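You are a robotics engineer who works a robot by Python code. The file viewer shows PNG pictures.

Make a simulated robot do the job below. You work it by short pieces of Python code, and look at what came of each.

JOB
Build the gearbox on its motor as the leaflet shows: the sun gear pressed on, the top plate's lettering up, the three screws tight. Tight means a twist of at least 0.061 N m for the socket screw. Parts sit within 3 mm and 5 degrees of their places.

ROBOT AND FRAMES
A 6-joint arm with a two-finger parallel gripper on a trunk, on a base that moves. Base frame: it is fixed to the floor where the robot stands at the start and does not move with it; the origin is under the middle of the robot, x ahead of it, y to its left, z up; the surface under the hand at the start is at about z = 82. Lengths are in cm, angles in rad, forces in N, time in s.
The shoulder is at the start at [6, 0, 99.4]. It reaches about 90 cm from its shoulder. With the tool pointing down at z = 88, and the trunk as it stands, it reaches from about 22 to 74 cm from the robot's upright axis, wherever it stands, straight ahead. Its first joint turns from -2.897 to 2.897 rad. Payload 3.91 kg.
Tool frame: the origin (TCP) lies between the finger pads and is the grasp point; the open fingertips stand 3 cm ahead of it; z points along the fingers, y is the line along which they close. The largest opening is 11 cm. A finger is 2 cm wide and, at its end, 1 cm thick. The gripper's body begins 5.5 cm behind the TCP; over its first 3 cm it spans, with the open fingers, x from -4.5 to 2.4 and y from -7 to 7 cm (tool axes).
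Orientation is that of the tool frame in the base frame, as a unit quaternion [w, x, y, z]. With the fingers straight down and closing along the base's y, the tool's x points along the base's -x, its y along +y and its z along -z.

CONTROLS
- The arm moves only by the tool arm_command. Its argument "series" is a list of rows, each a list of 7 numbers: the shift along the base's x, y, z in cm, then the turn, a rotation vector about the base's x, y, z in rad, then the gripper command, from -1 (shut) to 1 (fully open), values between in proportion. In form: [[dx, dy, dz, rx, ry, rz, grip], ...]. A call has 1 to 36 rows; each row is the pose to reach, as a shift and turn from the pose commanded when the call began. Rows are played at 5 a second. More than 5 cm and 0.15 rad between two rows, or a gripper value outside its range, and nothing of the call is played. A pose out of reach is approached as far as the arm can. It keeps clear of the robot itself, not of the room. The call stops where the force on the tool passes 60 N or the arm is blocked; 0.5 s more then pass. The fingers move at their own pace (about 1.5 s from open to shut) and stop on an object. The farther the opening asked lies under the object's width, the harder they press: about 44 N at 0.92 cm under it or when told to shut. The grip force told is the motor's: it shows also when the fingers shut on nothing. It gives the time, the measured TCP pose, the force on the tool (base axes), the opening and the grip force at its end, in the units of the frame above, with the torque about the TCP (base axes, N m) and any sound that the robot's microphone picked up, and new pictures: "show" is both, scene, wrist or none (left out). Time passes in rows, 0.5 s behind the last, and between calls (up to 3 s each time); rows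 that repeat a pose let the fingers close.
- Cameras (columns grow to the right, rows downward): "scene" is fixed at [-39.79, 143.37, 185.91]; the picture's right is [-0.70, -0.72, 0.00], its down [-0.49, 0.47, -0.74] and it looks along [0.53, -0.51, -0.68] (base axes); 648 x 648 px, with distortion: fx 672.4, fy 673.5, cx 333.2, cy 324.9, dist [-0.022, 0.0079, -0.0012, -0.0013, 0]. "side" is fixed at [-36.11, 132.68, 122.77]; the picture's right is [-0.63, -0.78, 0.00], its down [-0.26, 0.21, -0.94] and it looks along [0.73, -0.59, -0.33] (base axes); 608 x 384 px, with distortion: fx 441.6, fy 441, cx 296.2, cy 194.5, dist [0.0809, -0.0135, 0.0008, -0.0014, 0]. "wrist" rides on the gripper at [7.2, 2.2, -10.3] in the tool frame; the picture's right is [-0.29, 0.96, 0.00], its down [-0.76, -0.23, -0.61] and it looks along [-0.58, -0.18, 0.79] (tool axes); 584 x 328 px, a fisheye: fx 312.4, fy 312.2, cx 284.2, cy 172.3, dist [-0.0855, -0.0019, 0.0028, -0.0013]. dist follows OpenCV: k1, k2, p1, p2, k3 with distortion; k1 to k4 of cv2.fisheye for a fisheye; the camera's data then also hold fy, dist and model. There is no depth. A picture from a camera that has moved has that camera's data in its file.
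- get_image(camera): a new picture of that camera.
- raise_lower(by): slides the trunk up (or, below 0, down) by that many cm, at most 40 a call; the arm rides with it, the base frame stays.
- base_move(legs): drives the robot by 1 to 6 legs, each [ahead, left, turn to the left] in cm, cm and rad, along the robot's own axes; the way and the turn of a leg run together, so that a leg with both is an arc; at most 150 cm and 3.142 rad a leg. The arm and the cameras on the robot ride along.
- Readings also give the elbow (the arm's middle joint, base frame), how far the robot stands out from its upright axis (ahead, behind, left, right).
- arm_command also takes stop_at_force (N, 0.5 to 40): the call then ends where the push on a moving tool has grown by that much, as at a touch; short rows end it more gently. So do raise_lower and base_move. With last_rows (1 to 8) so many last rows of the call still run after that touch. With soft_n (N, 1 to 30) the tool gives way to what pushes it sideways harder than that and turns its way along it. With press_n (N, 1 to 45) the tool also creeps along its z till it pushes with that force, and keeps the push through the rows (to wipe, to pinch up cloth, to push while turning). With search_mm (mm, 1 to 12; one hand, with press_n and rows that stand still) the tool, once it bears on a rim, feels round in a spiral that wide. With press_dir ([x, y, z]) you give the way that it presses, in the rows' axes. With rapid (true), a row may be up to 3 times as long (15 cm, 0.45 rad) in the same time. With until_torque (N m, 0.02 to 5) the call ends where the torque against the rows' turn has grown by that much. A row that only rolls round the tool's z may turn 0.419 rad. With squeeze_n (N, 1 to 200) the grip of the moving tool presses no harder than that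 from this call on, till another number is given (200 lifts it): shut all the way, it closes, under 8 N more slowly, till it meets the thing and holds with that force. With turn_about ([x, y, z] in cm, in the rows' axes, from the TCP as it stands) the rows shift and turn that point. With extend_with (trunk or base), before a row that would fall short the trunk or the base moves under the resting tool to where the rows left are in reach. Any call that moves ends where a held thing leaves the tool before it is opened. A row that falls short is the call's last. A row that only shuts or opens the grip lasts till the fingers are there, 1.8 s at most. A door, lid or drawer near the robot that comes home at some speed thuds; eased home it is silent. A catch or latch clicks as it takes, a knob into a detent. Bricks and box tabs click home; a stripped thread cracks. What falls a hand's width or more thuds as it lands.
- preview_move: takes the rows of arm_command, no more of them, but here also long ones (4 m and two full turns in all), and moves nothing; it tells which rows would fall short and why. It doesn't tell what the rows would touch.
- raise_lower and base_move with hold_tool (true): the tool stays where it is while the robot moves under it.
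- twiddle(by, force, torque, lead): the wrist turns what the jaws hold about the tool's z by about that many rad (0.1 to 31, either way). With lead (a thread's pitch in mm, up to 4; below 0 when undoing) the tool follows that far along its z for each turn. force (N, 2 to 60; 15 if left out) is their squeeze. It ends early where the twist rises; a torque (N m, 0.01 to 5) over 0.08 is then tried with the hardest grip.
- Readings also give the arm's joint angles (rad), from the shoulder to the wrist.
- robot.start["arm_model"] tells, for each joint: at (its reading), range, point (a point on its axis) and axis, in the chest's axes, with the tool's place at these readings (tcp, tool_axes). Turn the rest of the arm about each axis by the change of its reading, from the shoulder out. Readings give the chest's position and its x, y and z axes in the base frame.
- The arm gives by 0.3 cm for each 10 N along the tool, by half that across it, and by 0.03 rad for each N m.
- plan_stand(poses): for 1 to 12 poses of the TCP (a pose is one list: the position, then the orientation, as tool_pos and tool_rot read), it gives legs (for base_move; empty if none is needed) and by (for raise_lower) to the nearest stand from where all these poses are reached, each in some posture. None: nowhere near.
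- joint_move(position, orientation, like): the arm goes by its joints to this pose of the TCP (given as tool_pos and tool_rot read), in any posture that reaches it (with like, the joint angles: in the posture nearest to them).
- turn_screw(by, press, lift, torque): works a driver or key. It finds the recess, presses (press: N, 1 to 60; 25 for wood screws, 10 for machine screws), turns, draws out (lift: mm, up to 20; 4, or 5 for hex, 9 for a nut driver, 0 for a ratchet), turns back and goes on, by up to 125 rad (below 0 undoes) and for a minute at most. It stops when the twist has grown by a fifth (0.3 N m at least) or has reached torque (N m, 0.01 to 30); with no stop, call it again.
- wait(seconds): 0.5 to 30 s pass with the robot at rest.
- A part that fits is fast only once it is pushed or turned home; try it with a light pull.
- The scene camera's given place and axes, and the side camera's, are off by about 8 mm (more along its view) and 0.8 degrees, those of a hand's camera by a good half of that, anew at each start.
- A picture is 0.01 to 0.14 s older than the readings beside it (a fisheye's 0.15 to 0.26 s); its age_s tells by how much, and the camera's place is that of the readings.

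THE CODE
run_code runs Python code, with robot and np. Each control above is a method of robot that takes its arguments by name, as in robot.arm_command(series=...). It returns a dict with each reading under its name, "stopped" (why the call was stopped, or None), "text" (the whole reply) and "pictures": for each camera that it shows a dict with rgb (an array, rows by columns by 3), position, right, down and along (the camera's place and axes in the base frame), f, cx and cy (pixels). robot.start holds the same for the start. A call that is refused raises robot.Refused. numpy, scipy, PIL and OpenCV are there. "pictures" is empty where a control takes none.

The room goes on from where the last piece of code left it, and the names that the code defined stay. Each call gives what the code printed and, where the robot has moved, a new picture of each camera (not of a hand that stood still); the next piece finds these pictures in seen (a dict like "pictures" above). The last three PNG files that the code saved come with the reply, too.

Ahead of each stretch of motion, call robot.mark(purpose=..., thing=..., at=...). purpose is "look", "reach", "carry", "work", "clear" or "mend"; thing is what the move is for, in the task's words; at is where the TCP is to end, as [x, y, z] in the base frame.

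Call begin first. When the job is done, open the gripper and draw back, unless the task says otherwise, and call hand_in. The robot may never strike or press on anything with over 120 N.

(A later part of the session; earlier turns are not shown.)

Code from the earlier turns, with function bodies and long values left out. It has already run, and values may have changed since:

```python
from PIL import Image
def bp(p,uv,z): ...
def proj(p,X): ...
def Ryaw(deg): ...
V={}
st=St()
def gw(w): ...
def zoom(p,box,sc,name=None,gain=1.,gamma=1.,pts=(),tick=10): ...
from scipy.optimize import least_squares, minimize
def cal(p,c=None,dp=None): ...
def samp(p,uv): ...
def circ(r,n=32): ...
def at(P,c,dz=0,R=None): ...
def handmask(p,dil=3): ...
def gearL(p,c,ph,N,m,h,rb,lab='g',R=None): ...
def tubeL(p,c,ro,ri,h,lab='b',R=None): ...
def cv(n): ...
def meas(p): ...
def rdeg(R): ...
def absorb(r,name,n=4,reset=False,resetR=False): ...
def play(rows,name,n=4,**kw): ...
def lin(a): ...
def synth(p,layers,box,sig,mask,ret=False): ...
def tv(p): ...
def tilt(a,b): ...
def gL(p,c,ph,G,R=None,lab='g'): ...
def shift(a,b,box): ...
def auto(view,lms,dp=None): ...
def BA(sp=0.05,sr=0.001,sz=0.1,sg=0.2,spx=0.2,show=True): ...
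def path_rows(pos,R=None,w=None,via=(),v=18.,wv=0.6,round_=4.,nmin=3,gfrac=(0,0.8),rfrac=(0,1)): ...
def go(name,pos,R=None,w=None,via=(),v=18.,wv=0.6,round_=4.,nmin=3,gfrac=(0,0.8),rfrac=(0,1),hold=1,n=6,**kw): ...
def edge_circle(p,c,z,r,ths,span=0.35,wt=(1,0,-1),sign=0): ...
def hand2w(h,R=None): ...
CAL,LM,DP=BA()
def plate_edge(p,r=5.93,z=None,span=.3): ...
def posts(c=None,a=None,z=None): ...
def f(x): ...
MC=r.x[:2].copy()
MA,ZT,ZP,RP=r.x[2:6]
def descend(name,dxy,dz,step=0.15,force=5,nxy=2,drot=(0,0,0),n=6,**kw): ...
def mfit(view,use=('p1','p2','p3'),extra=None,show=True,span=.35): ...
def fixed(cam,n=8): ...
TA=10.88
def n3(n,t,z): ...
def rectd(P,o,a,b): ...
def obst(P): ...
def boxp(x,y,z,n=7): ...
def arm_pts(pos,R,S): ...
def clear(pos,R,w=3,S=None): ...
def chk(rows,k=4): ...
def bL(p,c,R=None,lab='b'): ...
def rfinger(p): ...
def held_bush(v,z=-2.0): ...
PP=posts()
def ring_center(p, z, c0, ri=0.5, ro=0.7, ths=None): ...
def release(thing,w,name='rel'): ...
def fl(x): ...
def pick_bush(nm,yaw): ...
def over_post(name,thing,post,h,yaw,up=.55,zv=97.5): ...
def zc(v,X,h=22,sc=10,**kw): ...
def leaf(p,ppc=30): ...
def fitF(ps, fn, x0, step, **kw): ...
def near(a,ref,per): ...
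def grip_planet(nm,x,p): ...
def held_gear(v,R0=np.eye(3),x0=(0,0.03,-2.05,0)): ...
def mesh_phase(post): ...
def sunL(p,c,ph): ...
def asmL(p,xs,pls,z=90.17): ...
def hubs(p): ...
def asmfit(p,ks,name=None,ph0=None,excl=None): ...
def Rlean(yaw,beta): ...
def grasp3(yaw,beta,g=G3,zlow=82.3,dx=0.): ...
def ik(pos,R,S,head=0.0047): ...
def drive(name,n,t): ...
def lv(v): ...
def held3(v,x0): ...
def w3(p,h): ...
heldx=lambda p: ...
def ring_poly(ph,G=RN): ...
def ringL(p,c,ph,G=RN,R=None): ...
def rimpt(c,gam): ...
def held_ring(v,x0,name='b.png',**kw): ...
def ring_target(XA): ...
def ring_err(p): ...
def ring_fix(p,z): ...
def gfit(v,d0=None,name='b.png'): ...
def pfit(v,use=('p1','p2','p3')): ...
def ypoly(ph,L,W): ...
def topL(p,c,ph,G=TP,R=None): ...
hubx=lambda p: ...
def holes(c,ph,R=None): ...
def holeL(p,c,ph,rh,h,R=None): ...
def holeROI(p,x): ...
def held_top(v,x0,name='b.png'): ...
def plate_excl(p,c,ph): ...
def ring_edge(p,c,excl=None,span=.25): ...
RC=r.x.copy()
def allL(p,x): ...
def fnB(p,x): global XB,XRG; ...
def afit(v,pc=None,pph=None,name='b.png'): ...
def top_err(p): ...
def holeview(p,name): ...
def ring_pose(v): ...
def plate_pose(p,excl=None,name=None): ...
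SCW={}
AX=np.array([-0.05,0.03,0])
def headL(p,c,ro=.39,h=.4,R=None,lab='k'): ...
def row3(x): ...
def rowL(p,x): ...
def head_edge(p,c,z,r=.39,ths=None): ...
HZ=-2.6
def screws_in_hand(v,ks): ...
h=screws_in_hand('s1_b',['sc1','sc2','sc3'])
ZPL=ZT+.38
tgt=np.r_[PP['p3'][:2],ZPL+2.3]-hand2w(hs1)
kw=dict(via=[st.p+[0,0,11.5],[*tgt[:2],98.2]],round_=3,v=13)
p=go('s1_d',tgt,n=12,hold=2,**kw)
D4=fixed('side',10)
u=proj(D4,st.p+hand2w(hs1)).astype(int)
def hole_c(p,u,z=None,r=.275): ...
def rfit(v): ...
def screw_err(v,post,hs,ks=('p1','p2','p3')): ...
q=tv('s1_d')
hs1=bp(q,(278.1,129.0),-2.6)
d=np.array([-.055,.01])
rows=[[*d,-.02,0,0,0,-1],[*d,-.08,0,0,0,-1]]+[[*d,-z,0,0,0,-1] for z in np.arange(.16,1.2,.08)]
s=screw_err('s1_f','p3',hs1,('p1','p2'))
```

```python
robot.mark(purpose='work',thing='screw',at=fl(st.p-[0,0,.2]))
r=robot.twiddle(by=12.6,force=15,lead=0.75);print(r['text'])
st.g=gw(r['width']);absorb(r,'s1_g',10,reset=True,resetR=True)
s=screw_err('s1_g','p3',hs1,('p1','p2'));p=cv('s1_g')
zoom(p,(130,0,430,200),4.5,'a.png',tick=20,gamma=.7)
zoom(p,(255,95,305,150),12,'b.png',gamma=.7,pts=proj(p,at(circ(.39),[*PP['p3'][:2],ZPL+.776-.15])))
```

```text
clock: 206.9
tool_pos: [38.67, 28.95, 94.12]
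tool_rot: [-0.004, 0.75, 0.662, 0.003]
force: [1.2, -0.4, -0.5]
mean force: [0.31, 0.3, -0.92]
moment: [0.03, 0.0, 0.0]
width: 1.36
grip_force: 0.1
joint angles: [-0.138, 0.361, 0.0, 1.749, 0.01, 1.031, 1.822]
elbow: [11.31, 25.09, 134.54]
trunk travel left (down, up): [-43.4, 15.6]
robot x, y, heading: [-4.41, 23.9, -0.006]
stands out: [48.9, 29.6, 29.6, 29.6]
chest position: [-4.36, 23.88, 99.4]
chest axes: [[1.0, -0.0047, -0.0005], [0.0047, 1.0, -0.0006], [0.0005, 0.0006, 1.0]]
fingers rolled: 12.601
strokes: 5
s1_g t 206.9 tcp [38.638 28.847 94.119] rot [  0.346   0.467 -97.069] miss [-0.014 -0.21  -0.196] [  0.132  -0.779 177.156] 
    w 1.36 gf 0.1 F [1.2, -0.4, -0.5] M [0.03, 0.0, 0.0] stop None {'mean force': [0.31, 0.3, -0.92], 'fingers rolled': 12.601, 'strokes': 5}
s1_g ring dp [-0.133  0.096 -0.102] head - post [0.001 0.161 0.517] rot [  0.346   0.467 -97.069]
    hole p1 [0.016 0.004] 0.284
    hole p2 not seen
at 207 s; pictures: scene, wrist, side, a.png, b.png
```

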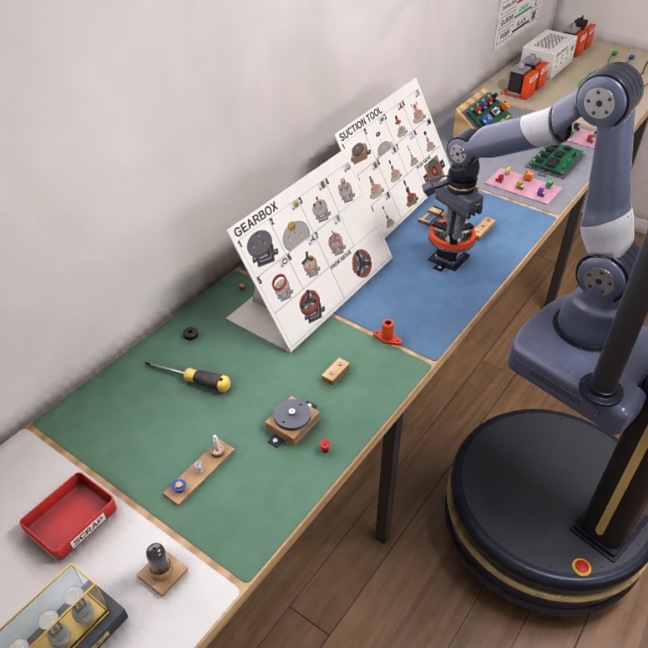

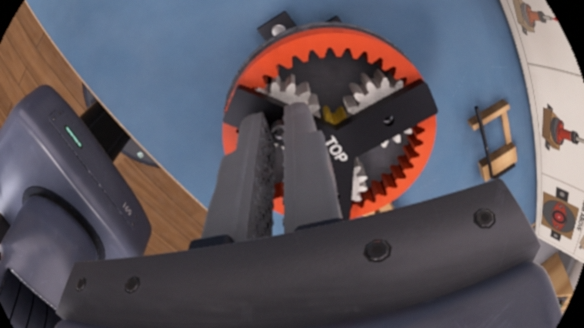

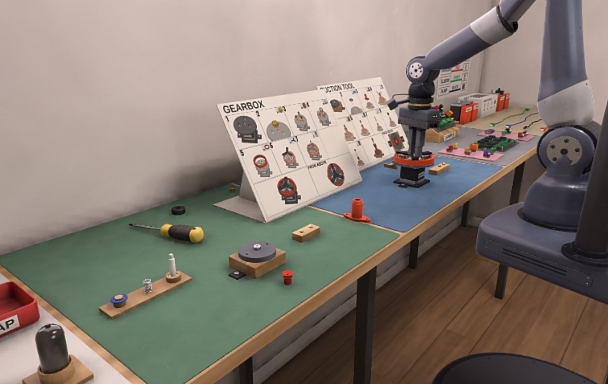

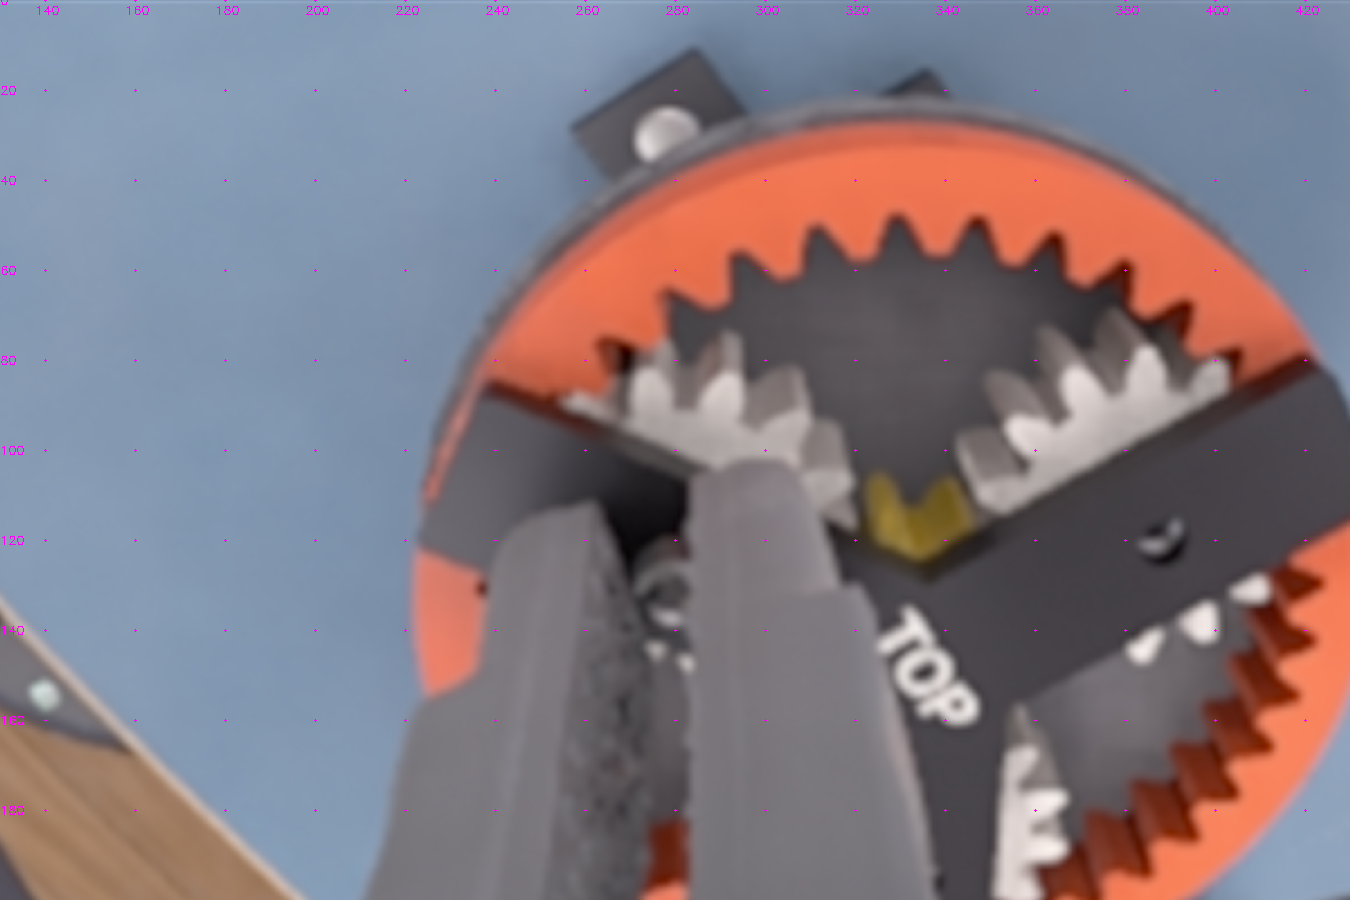

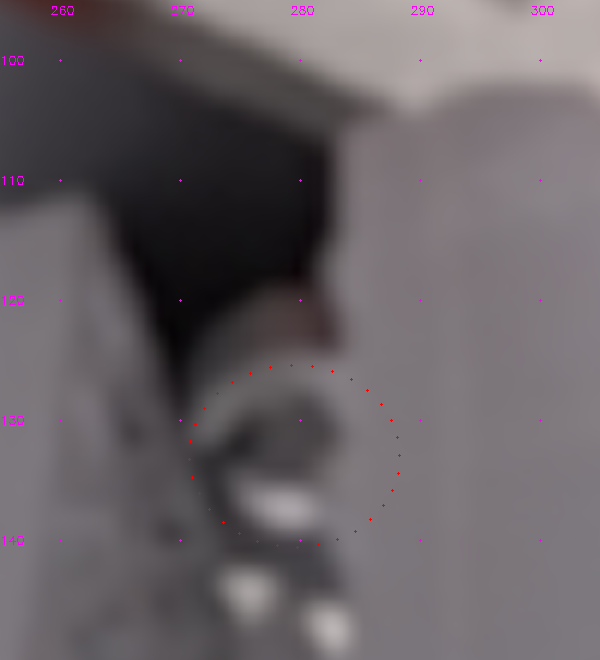

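```python
def pick_screw(nm,k,yaw,nb):
    Rg=Ryaw(yaw);b=SCW[k]-hand2w(AX+[0,0,HZ],Rg)+[.05,-.08,0]
    robot.mark(purpose='reach',thing='screw',at=fl(b))
    kw=dict(w=2.0,via=[st.p+[0,0,4],[*b[:2],97]],round_=3,v=13,wv=.68,rfrac=(.06,.9),gfrac=(.1,.5))
    rows=path_rows(b+[0,0,1.3],Rg,**kw);assert chk(rows)>1.5
    go(nm+'_a',b+[0,0,1.3],Rg,n=10,hold=2,**kw)
    h=screws_in_hand(nm+'_a',[k]+nb);d=hand2w(h-AX-[0,0,HZ]);print('move',d);assert np.abs(d[:2]).max()<.35 and abs(d[2]+1.3)<.3
    go(nm+'_b',st.p+d,w=1.5,v=4,n=10,hold=1,stop_at_force=4)
    h=screws_in_hand(nm+'_b',[k]+nb);return h
h=pick_screw('s2','sc2',TA+35,['sc3'])
zoom(V['s2_b'],(180,50,340,180),7,'b.png')
D4=fixed('side',10);u=proj(D4,[*PP['p3'][:2],ZPL]).astype(int);zoom(D4,(u[0]-25,u[1]-15,u[0]+25,u[1]+15),20,'c.png',tick=0,gamma=.7,pts=proj(D4,[[*PP['p3'][:2],ZPL+z] for z in(0,.45,1)]))
```

```text
[('hand-motor', 3.5), ('neck-motor', 10.4), ('hand-table', 11.4), ('hand-G', 14.7)]
s2_a t 212.4 tcp [42.212 10.532 87.94 ] rot [-0.133  0.093 45.964] miss [ 0.03  -0.095 -0.062] [-0.237  0.05   0.129] 
    w 1.96 gf 0.1 F [-0.2, 0.2, 0.4] M [0.01, -0.01, 0.01] stop None {'mean force': [-0.16, 0.21, -0.33]}
s2_a screw in hand [-0.056  0.085 -3.924] [np.float64(0.396), np.float64(0.389)]
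move [-0.044  0.031 -1.324]
s2_b t 213.8 tcp [42.161 10.588 86.643] rot [-0.151  0.129 45.986] miss [-0.003  0.022  0.033] [-0.122  0.062  0.077] 
    w 1.63 gf 0.0 F [-0.1, 0.2, 0.7] M [0.02, -0.04, 0.02] stop None {}
s2_b screw in hand [-0.007  0.07  -2.528] [np.float64(0.391), np.float64(0.388)]
at 214 s; pictures: scene, wrist, side, b.png, c.png
```

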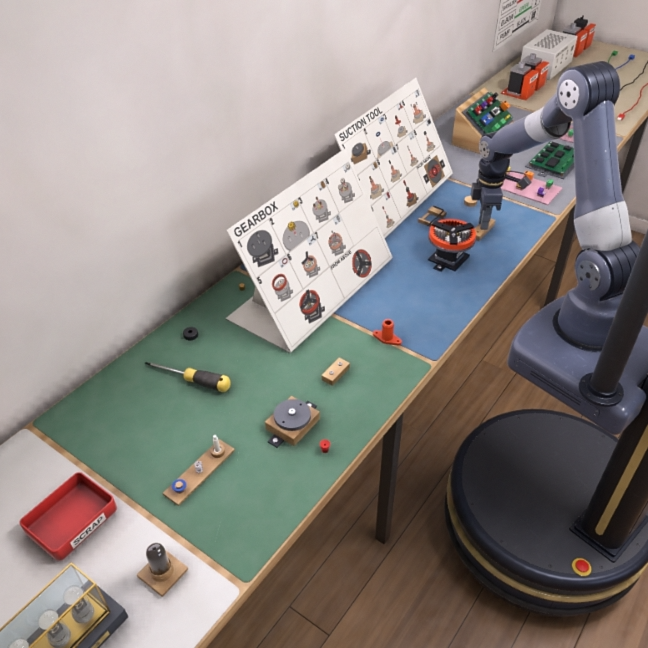

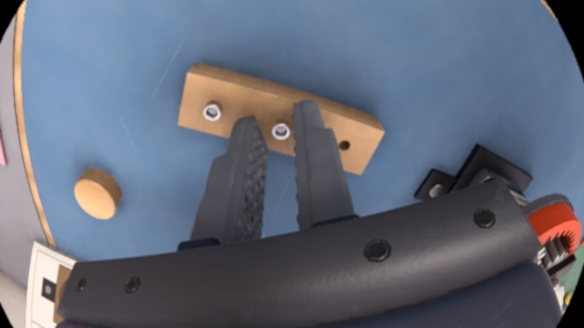

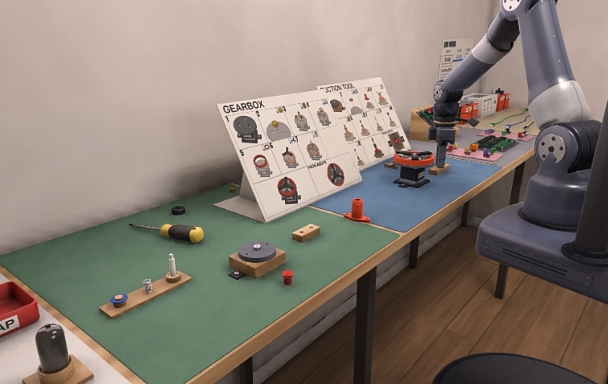

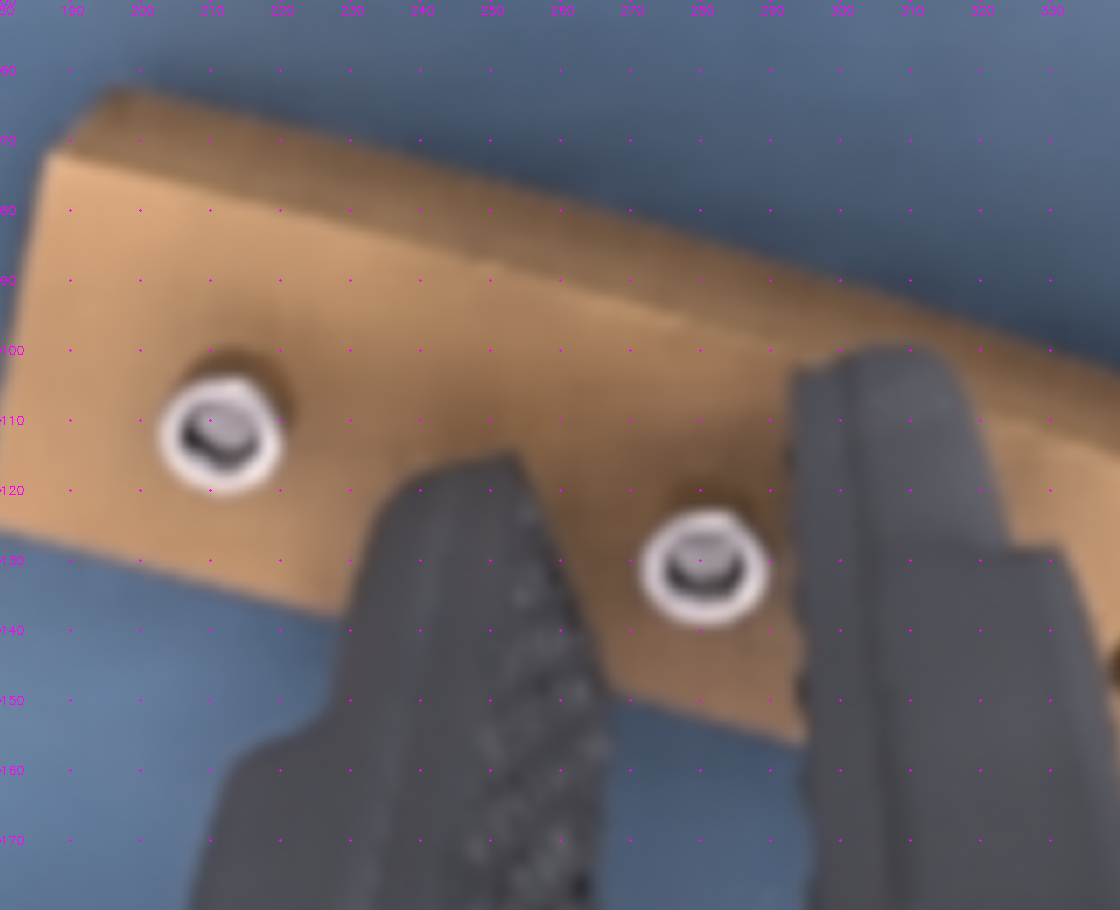

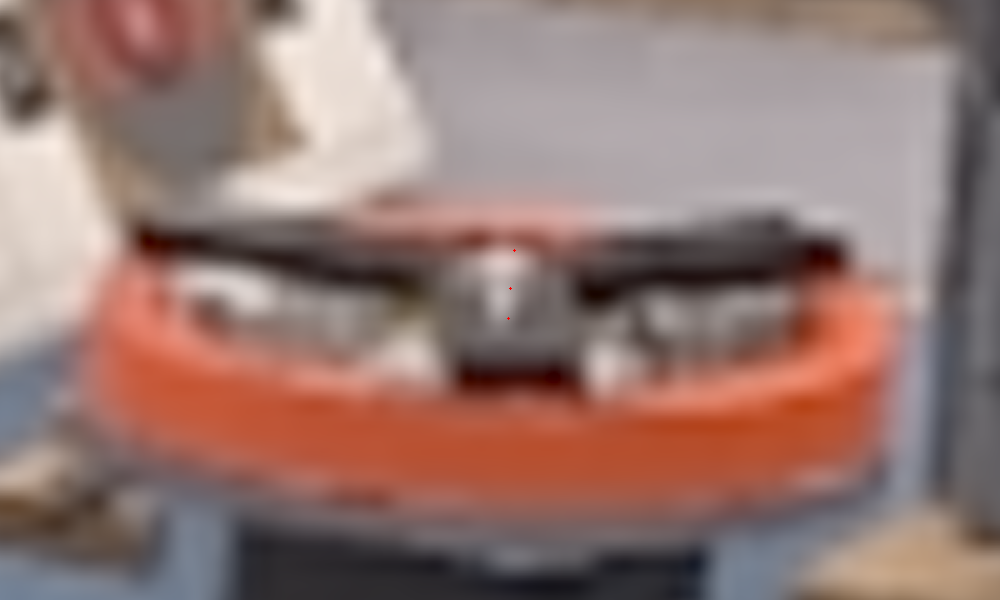

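```python
def held_head(v,z,u0=(278.3,130)):
    q=tv(v);ths=np.radians(np.r_[np.arange(-170,-5,8)])
    c=bp(q,u0,z)[:2]
    for it in range(4):
        pts=[]
        for th in ths:
            rs=np.linspace(.28,.54,40);uv=proj(q,np.c_[c[0]+rs*np.cos(th),c[1]+rs*np.sin(th),rs*0+z]);v_=lin(samp(q,uv))[:,2]
            i0=v_[:22].argmax();m=(v_[i0]+v_[i0:].min())/2;j=i0+np.argmax(v_[i0:]<m)
            if j>i0: pts.append(uv[j-1]+(v_[j-1]-m)/(v_[j-1]-v_[j])*(uv[j]-uv[j-1]))
        P=bp(q,np.array(pts),z)[:,:2];c=least_squares(lambda x:np.linalg.norm(P-x,axis=1)-.39,c,loss='cauchy',f_scale=.01).x
    print('head',v,c,proj(q,[*c,z]));return np.r_[c,z]
held_head('s1_c',-2.6);held_head('s1_b',-2.6)
def carry_screw(nm,h,post,yaw):
    d=hand2w([h[0]+.05,h[1]-.005,0])
    p=play([[*d,0,0,0,st.g],[*d,0,0,0,-1],[*d,0,0,0,-1]],nm+'_c',n=10,squeeze_n=15);assert .6<p['r']['width']<.9
    hs=held_head(nm+'_c',h[2]*.6-2.6*.4);Rg=Ryaw(yaw)
    tgt=np.r_[PP[post][:2]+[.08,-.09],ZPL+2.25]-hand2w(hs,Rg)
    robot.mark(purpose='carry',thing='screw',at=fl(tgt-[0,0,1.45]))
    go(nm+'_d',tgt,Rg,n=12,hold=2,via=[st.p+[0,0,11.5],[*tgt[:2],98.2]],round_=3,v=13,rfrac=(.15,.85))
    s=screw_err(nm+'_d',post,hs);q=tv(nm+'_d')
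    Image.fromarray(np.hstack([zoom(V[k],(255,95,305,150),12,gamma=.7,pts=proj(q,np.vstack([at(circ(.39),hs),at(circ(.22),hs,-1.4)]))) for k in(nm+'_c',nm+'_d')])).save('b.png')
    zoom(V[nm+'_d'],(130,0,430,200),4.5,'a.png',tick=20,gamma=.7);return hs,s
hs2,s=carry_screw('s2',h,'p1',85)
```

```text
head s1_c [-0.118 -0.009] [278.132 129.015]
head s1_b [-0.081  0.033] [279.289 129.465]
s2_c t 215.1 tcp [42.164 10.686 86.611] rot [-0.165  0.266 46.008] miss [ 0.04   0.055 -0.053] [-0.188  0.274  0.08 ] 
    w 0.72 gf 33.9 F [0.2, -0.2, 1.1] M [0.01, 0.0, -0.01] stop None {'mean force': [-0.37, -0.37, 0.97]}
head s2_c [-0.125  0.038] [279.077 129.09 ]
s2_d t 218.6 tcp [43.534 27.25  95.686] rot [-0.054  0.039 85.089] miss [-0.025 -0.012 -0.051] [-0.137 -0.016  0.203] 
    w 0.73 gf 33.6 F [0.4, -0.9, -0.1] M [0.0, -0.04, 0.0] stop None {'mean force': [0.01, 0.04, -0.16]}
s2_d ring dp [-0.031  0.151  0.016] head - post [0.039 0.053 2.244] rot [-0.054  0.039 85.089]
    hole p1 [ 0.029 -0.022] 0.283
    hole p2 [ 0.001 -0.014] 0.284
    hole p3 [ 0.084 -0.056] 0.272
at 219 s; pictures: scene, wrist, side, b.png, a.png
```

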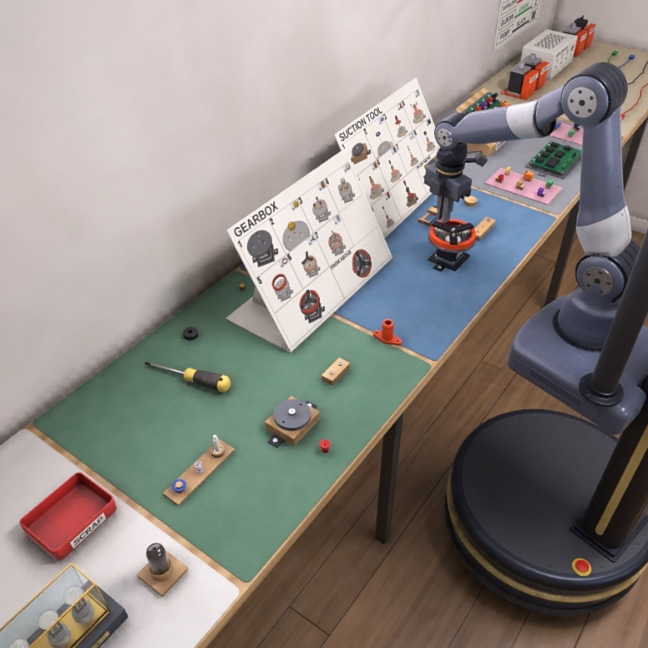

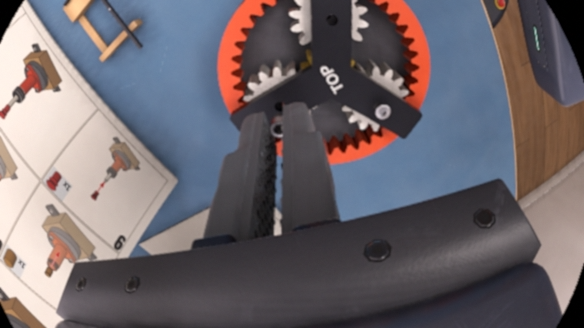

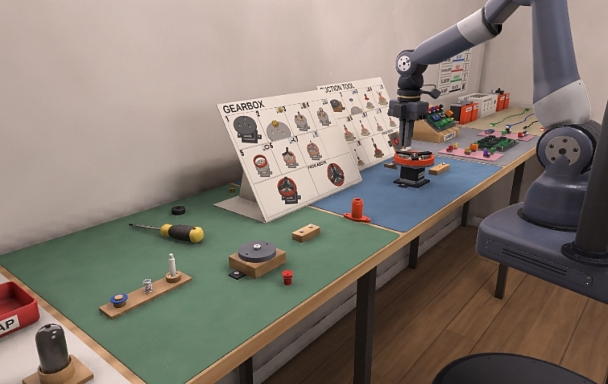

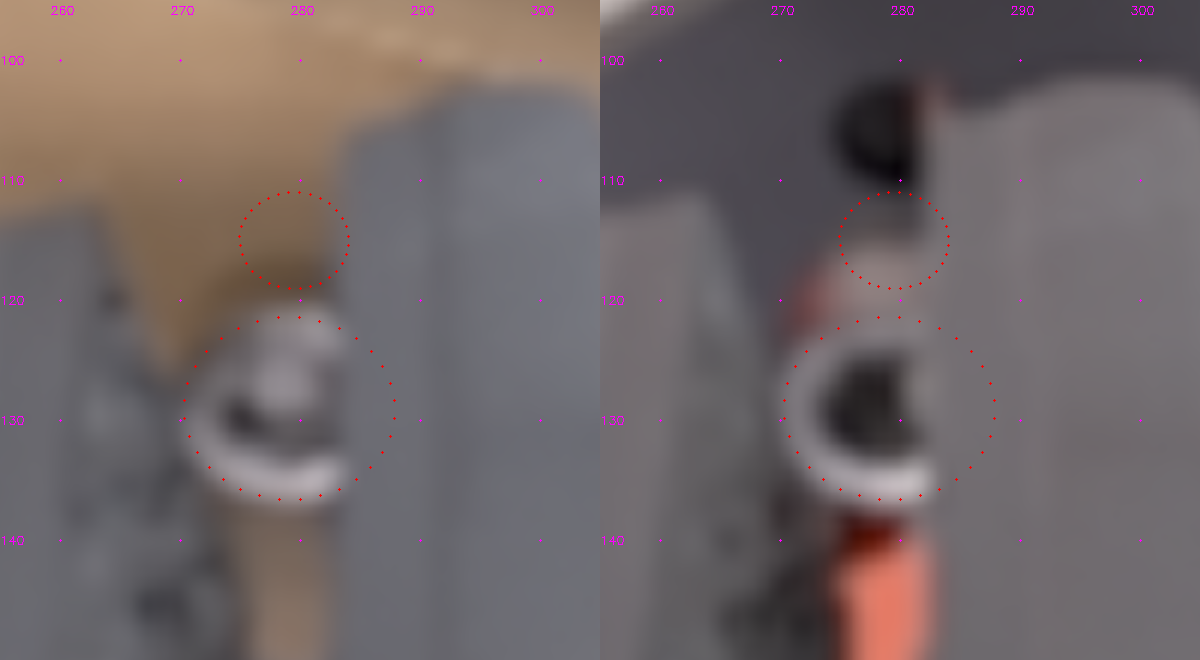

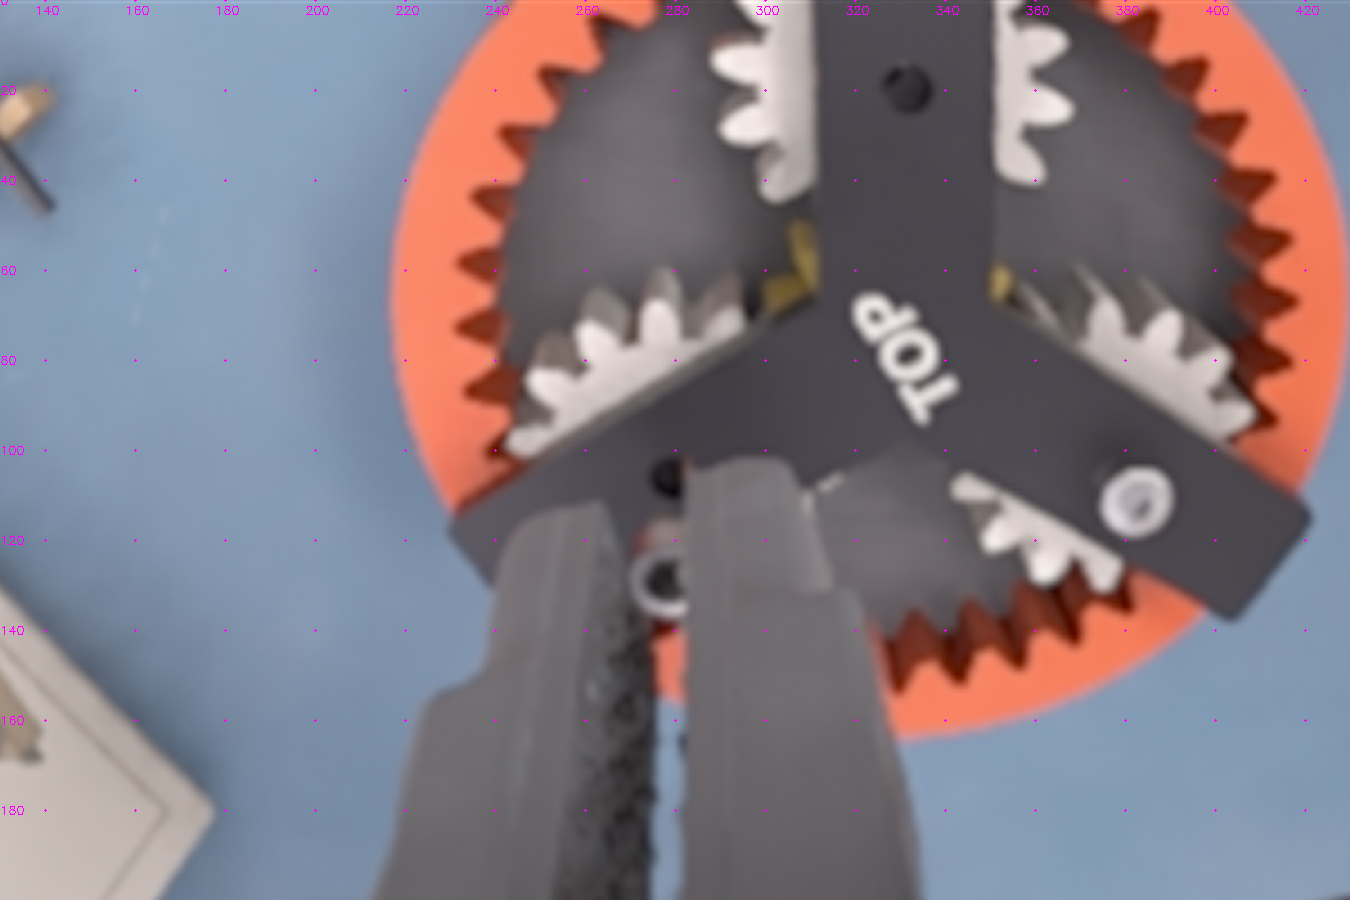

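```python
def head_h(v,post,z0=.6):
    p=cv(v);z=ZPL+z0
    for it in range(2):
        c,r_,e=head_edge(p,PP[post],z);u=proj(p,c);zs=np.linspace(ZPL,ZPL+1.5,301);dd=np.linalg.norm(proj(p,np.c_[np.tile(PP[post][:2],(301,1)),zs])-u,axis=1);z=zs[dd.argmin()]
    print('head',post,'in',v,'height',round(z-ZPL,3),'miss px',round(dd.min(),2),'r',round(r_,3));return z-ZPL
head_h('s2_d','p3')
def set_screw(nm,post,hs,ks):
    s=screw_err(nm+'_d',post,hs,())
    go(nm+'_e',st.p+[-s[0]*.8,-s[1]*.7,1.65-s[2]],v=3,n=10,hold=1)
    s=screw_err(nm+'_e',post,hs,ks);assert np.abs(s[:2]).max()<.15
    d=-s[:2]*.85
    rows=[[*d,-.02,0,0,0,-1],[*d,-.08,0,0,0,-1]]+[[*d,-z,0,0,0,-1] for z in np.arange(.16,1.25,.08)]
    play(rows,nm+'_f',n=10,stop_at_force=2.5)
    s=screw_err(nm+'_f',post,hs,ks);q=tv(nm+'_f')
    Image.fromarray(np.hstack([zoom(V[k],(255,95,305,150),12,gamma=.7,pts=proj(q,at(circ(.39),hs))) for k in(nm+'_e',nm+'_f')])).save('b.png');return s
hs2=bp(tv('s2_d'),(278.8,129.5),-2.58);print(hs2)
s=set_screw('s2','p1',hs2,('p2',));head_h('s2_f','p3')
```

```text
head p3 in s2_d height 0.715 miss px 0.59 r 0.399
[-0.097  0.015 -2.58 ]
s2_d ring dp [-0.031  0.151  0.016] head - post [0.063 0.08  2.22 ] rot [-0.054  0.039 85.089]
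s2_e t 219.7 tcp [43.442 27.193 95.159] rot [-0.066  0.047 85.11 ] miss [-0.114 -0.008  0.075] [-0.111 -0.014  0.166] 
    w 0.73 gf 33.7 F [-0.3, -1.2, -0.1] M [-0.01, -0.03, -0.01] stop None {}
s2_e ring dp [-0.079  0.186  0.043] head - post [-0.077  0.058  1.721] rot [-0.066  0.047 85.11 ]
    hole p2 [ 0.006 -0.013] 0.279
s2_f t 222.6 tcp [43.467 27.24  94.327] rot [-0.075  0.037 85.136] miss [-0.069  0.094  0.387] [-0.064 -0.038  0.164] 
    w 0.73 gf 34.2 F [0.6, 1.7, 0.9] M [0.01, -0.02, -0.01] stop stopped in row 12: the force on the tool changed by as much as was asked; the commanded pose now lies on the row's line, as far along as the tool got {'stopped in row 12': "the force on the tool changed by as much as was asked; the commanded pose now lies on the row's line, as far along as the tool got"}
s2_f ring dp [0.014 0.096 0.013] head - post [0.041 0.015 0.859] rot [-0.075  0.037 85.136]
    hole p2 [ 0.008 -0.016] 0.283
head p3 in s2_f height 0.71 miss px 0.57 r 0.402
at 223 s; pictures: scene, wrist, side, b.png
```

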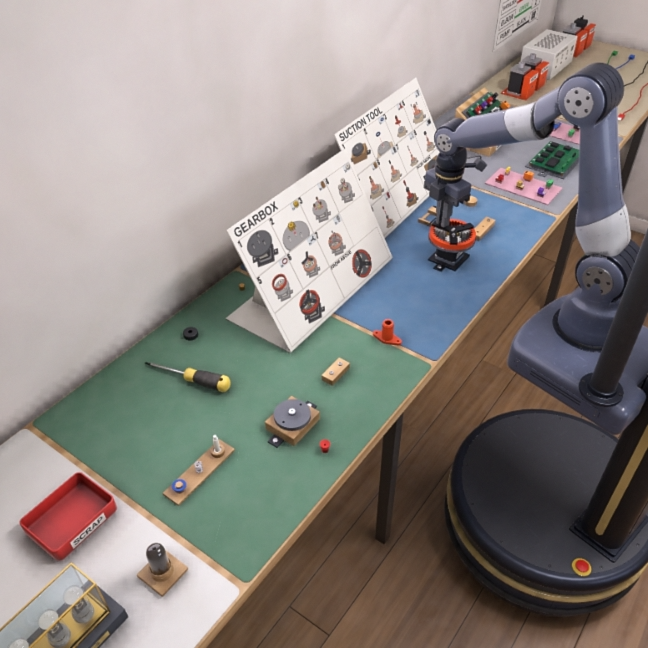

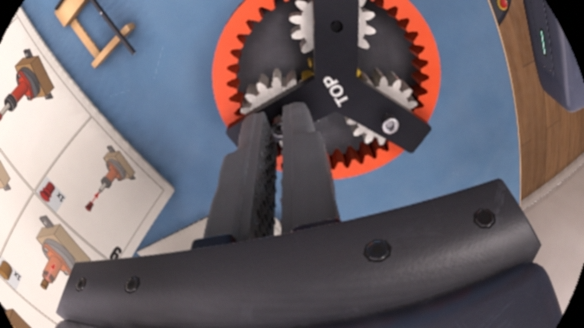

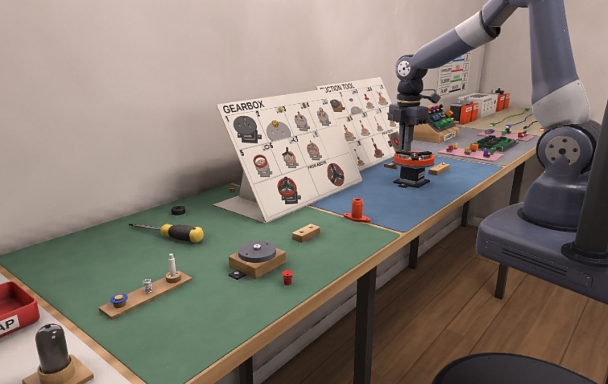

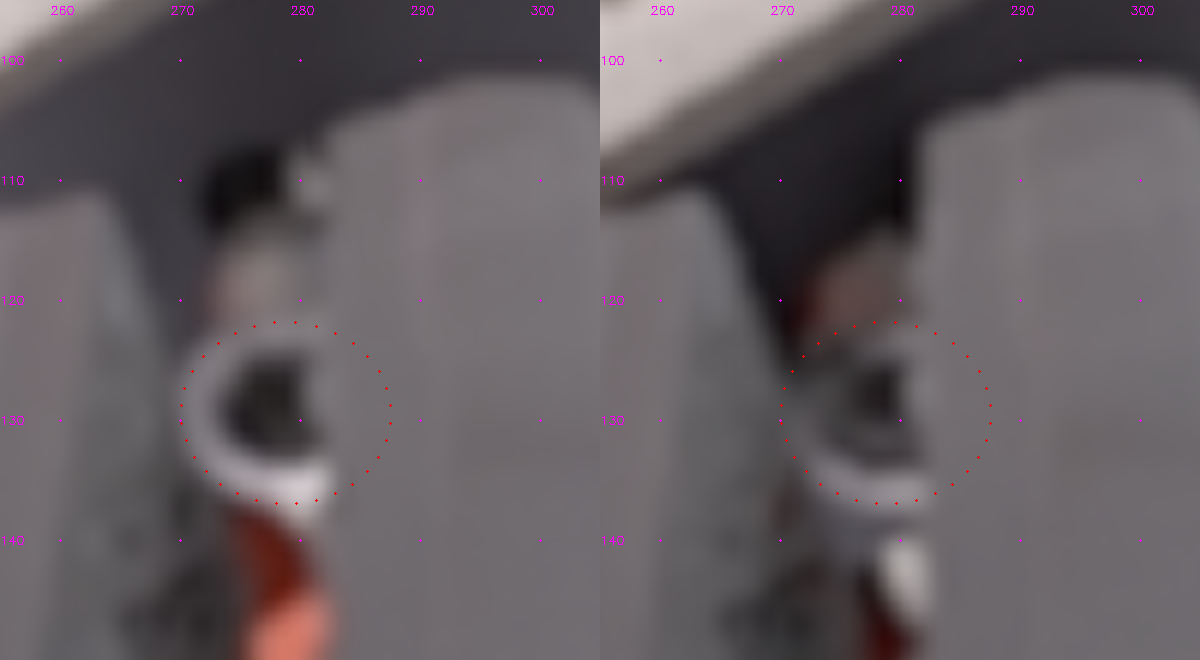

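```python
robot.mark(purpose='work',thing='screw',at=fl(st.p-[0,0,.25]))
r=robot.twiddle(by=22,force=15,lead=0.7);print(r['text'])
st.g=gw(r['width']);absorb(r,'s2_g',10,reset=True,resetR=True)
s=screw_err('s2_g','p1',hs2,('p2',));p=cv('s2_g')
zoom(p,(130,0,430,230),4.5,'a.png',tick=20,gamma=.7)
zoom(p,(255,95,305,150),12,'b.png',gamma=.7,pts=proj(p,at(circ(.39),[*PP['p1'][:2],ZPL+.6])))
print('tilt',np.degrees(p['tR'][:2,2]))
```

```text
clock: 265.5
tool_pos: [43.63, 27.07, 94.09]
tool_rot: [-0.006, 0.746, 0.666, -0.004]
force: [-1.0, 0.7, -0.8]
mean force: [-0.15, 0.49, -0.48]
moment: [-0.02, 0.01, 0.0]
width: 1.39
grip_force: 0.1
joint angles: [-0.082, 0.478, 0.0, 1.581, 0.005, 1.094, 1.759]
elbow: [15.28, 24.97, 133.01]
trunk travel left (down, up): [-43.4, 15.6]
robot x, y, heading: [-4.41, 23.9, -0.006]
stands out: [54.0, 29.6, 29.6, 29.6]
chest position: [-4.34, 23.88, 99.4]
chest axes: [[1.0, -0.0047, -0.0006], [0.0047, 1.0, -0.0005], [0.0006, 0.0005, 1.0]]
fingers rolled: 21.991
strokes: 8
s2_g t 265.5 tcp [43.601 27.076 94.045] rot [ -0.485   0.778 -96.518] miss [ 0.135 -0.164 -0.282] [  1.202  -0.25  178.381] 
    w 1.39 gf 0.1 F [-1.0, 0.7, -0.8] M [-0.02, 0.01, 0.0] stop None {'mean force': [-0.15, 0.49, -0.48], 'fingers rolled': 21.991, 'strokes': 8}
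s2_g ring dp [-0.151  0.096  0.049] head - post [0.025 0.054 0.613] rot [ -0.485   0.778 -96.518]
    hole p2 not seen
tilt [-0.78   0.228]
at 266 s; pictures: scene, wrist, side, a.png, b.png
```

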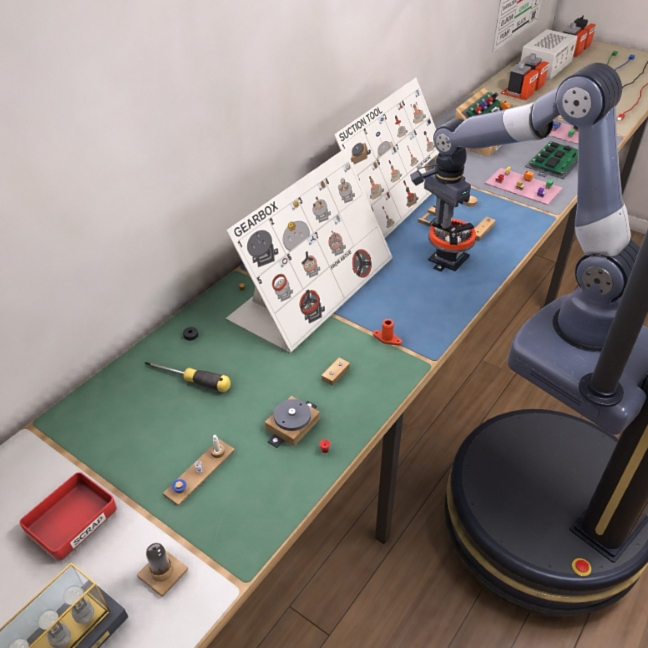

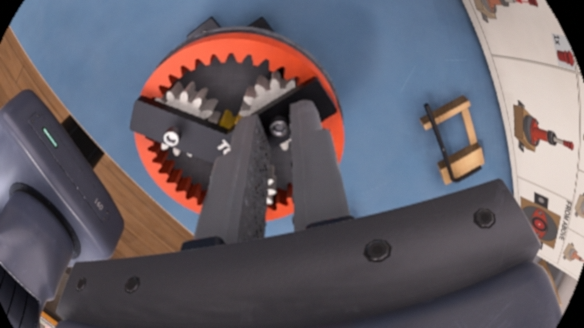

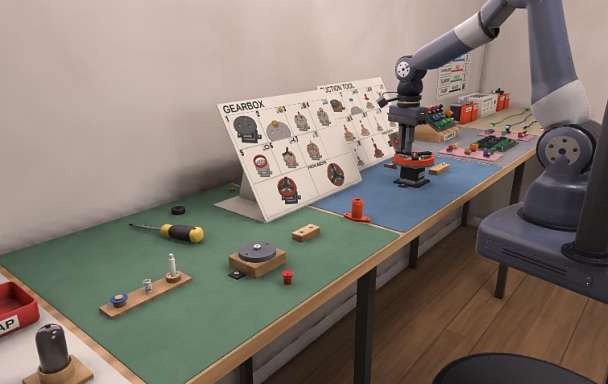

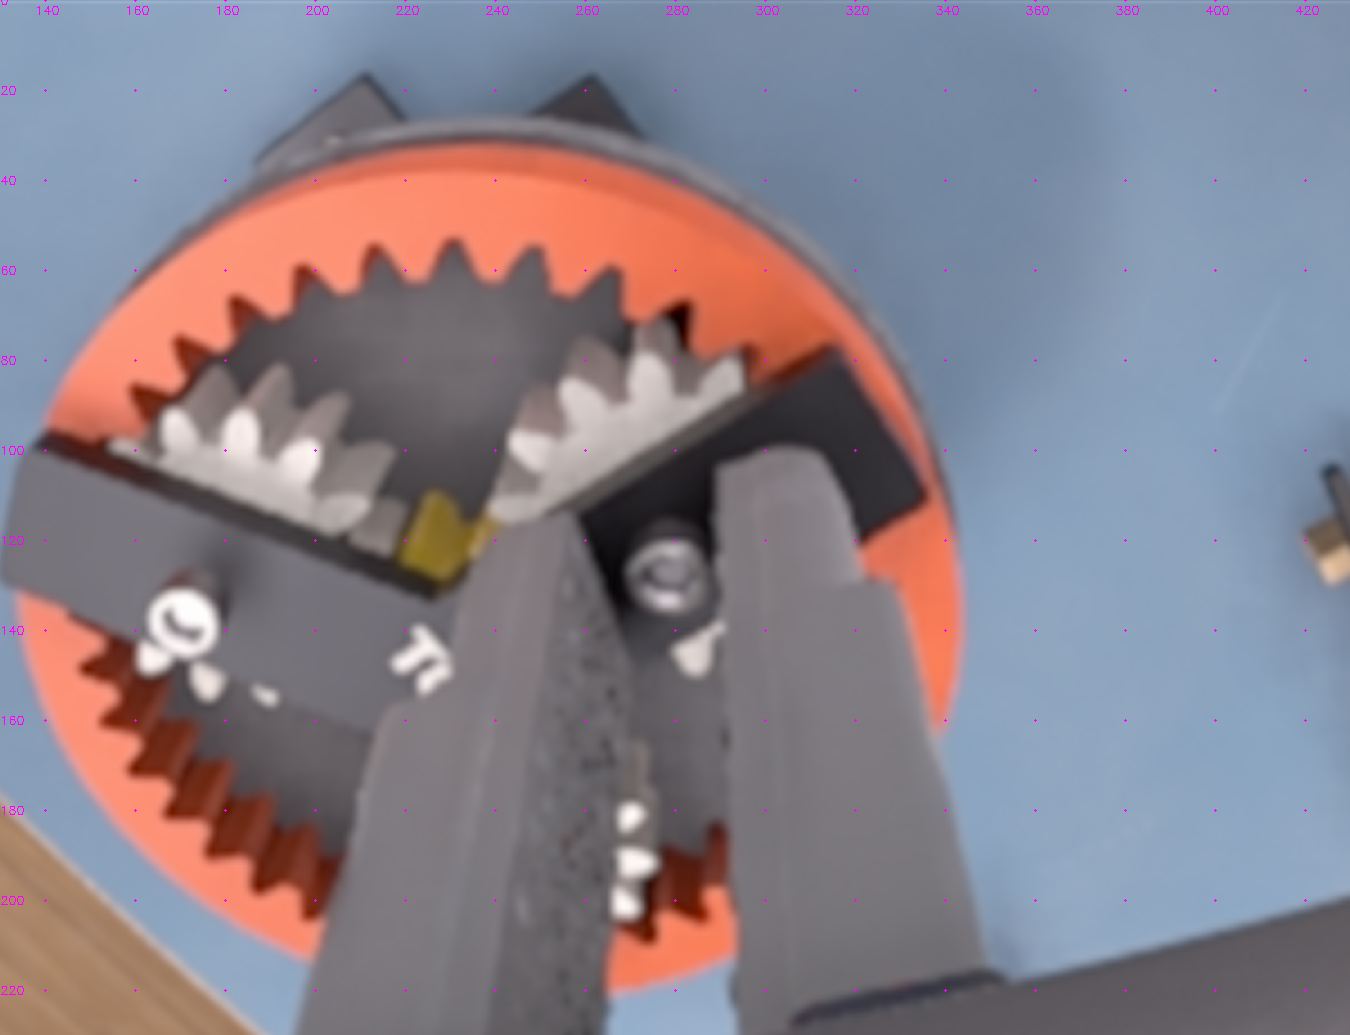

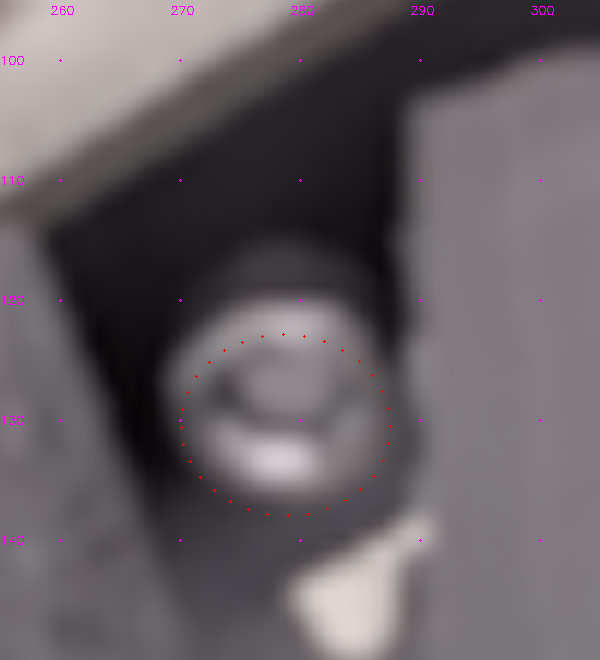

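```python
h=pick_screw('s3','sc3',TA+35,[])
zoom(V['s3_b'],(200,50,420,190),5,'c.png')
assert np.abs(h[:2]).max()<.2 and abs(h[2]+2.6)<.12
hs3,s=carry_screw('s3',h,'p2',80)
```

```text
[('hand-motor', 6.0), ('hand-G', 10.6), ('hand-table', 11.4), ('neck-motor', 12.7)]
s3_a t 271.0 tcp [42.738  7.412 87.999] rot [ 0.331  0.116 45.951] miss [-0.117 -0.066  0.029] [0.389 0.353 0.109] 
    w 2.0 gf 0.1 F [0.4, 0.0, 0.5] M [-0.02, 0.01, 0.0] stop None {'mean force': [-0.04, -0.34, -0.21]}
s3_a screw in hand [ 0.021  0.076 -3.919] [np.float64(0.392)]
move [ 0.012  0.087 -1.319]
s3_b t 272.5 tcp [42.727  7.438 86.695] rot [ 0.246  0.084 45.948] miss [-0.075 -0.134  0.036] [-0.01  -0.015  0.026] 
    w 1.62 gf 0.0 F [0.0, -0.4, -0.6] M [0.0, -0.01, 0.02] stop None {}
s3_b screw in hand [-0.136 -0.012 -2.615] [np.float64(0.389)]
s3_c t 273.8 tcp [42.699  7.416 86.718] rot [ 0.237  0.127 45.946] miss [0.008 0.053 0.065] [-0.057  0.068  0.006] 
    w 0.72 gf 13.6 F [0.3, -0.5, 2.2] M [-0.04, -0.04, 0.02] stop None {'mean force': [0.21, -0.43, 1.15]}
head s3_c [0.029 0.031] [279.965 131.43 ]
s3_d t 277.3 tcp [39.58  23.687 95.759] rot [-0.005 -0.039 80.013] miss [-0.03  -0.026 -0.003] [ 0.044 -0.068  0.028] 
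    w 0.71 gf 13.4 F [-0.3, -0.9, -0.3] M [-0.03, -0.01, 0.0] stop None {'mean force': [-0.09, -0.01, -0.02]}
s3_d ring dp [-0.052  0.085 -0.002] head - post [ 0.016 -0.016  2.246] rot [-0.005 -0.039 80.013]
    hole p1 not seen
    hole p2 [ 0.001 -0.046] 0.279
    hole p3 not seen
at 277 s; pictures: scene, wrist, side, c.png, b.png, a.png
```

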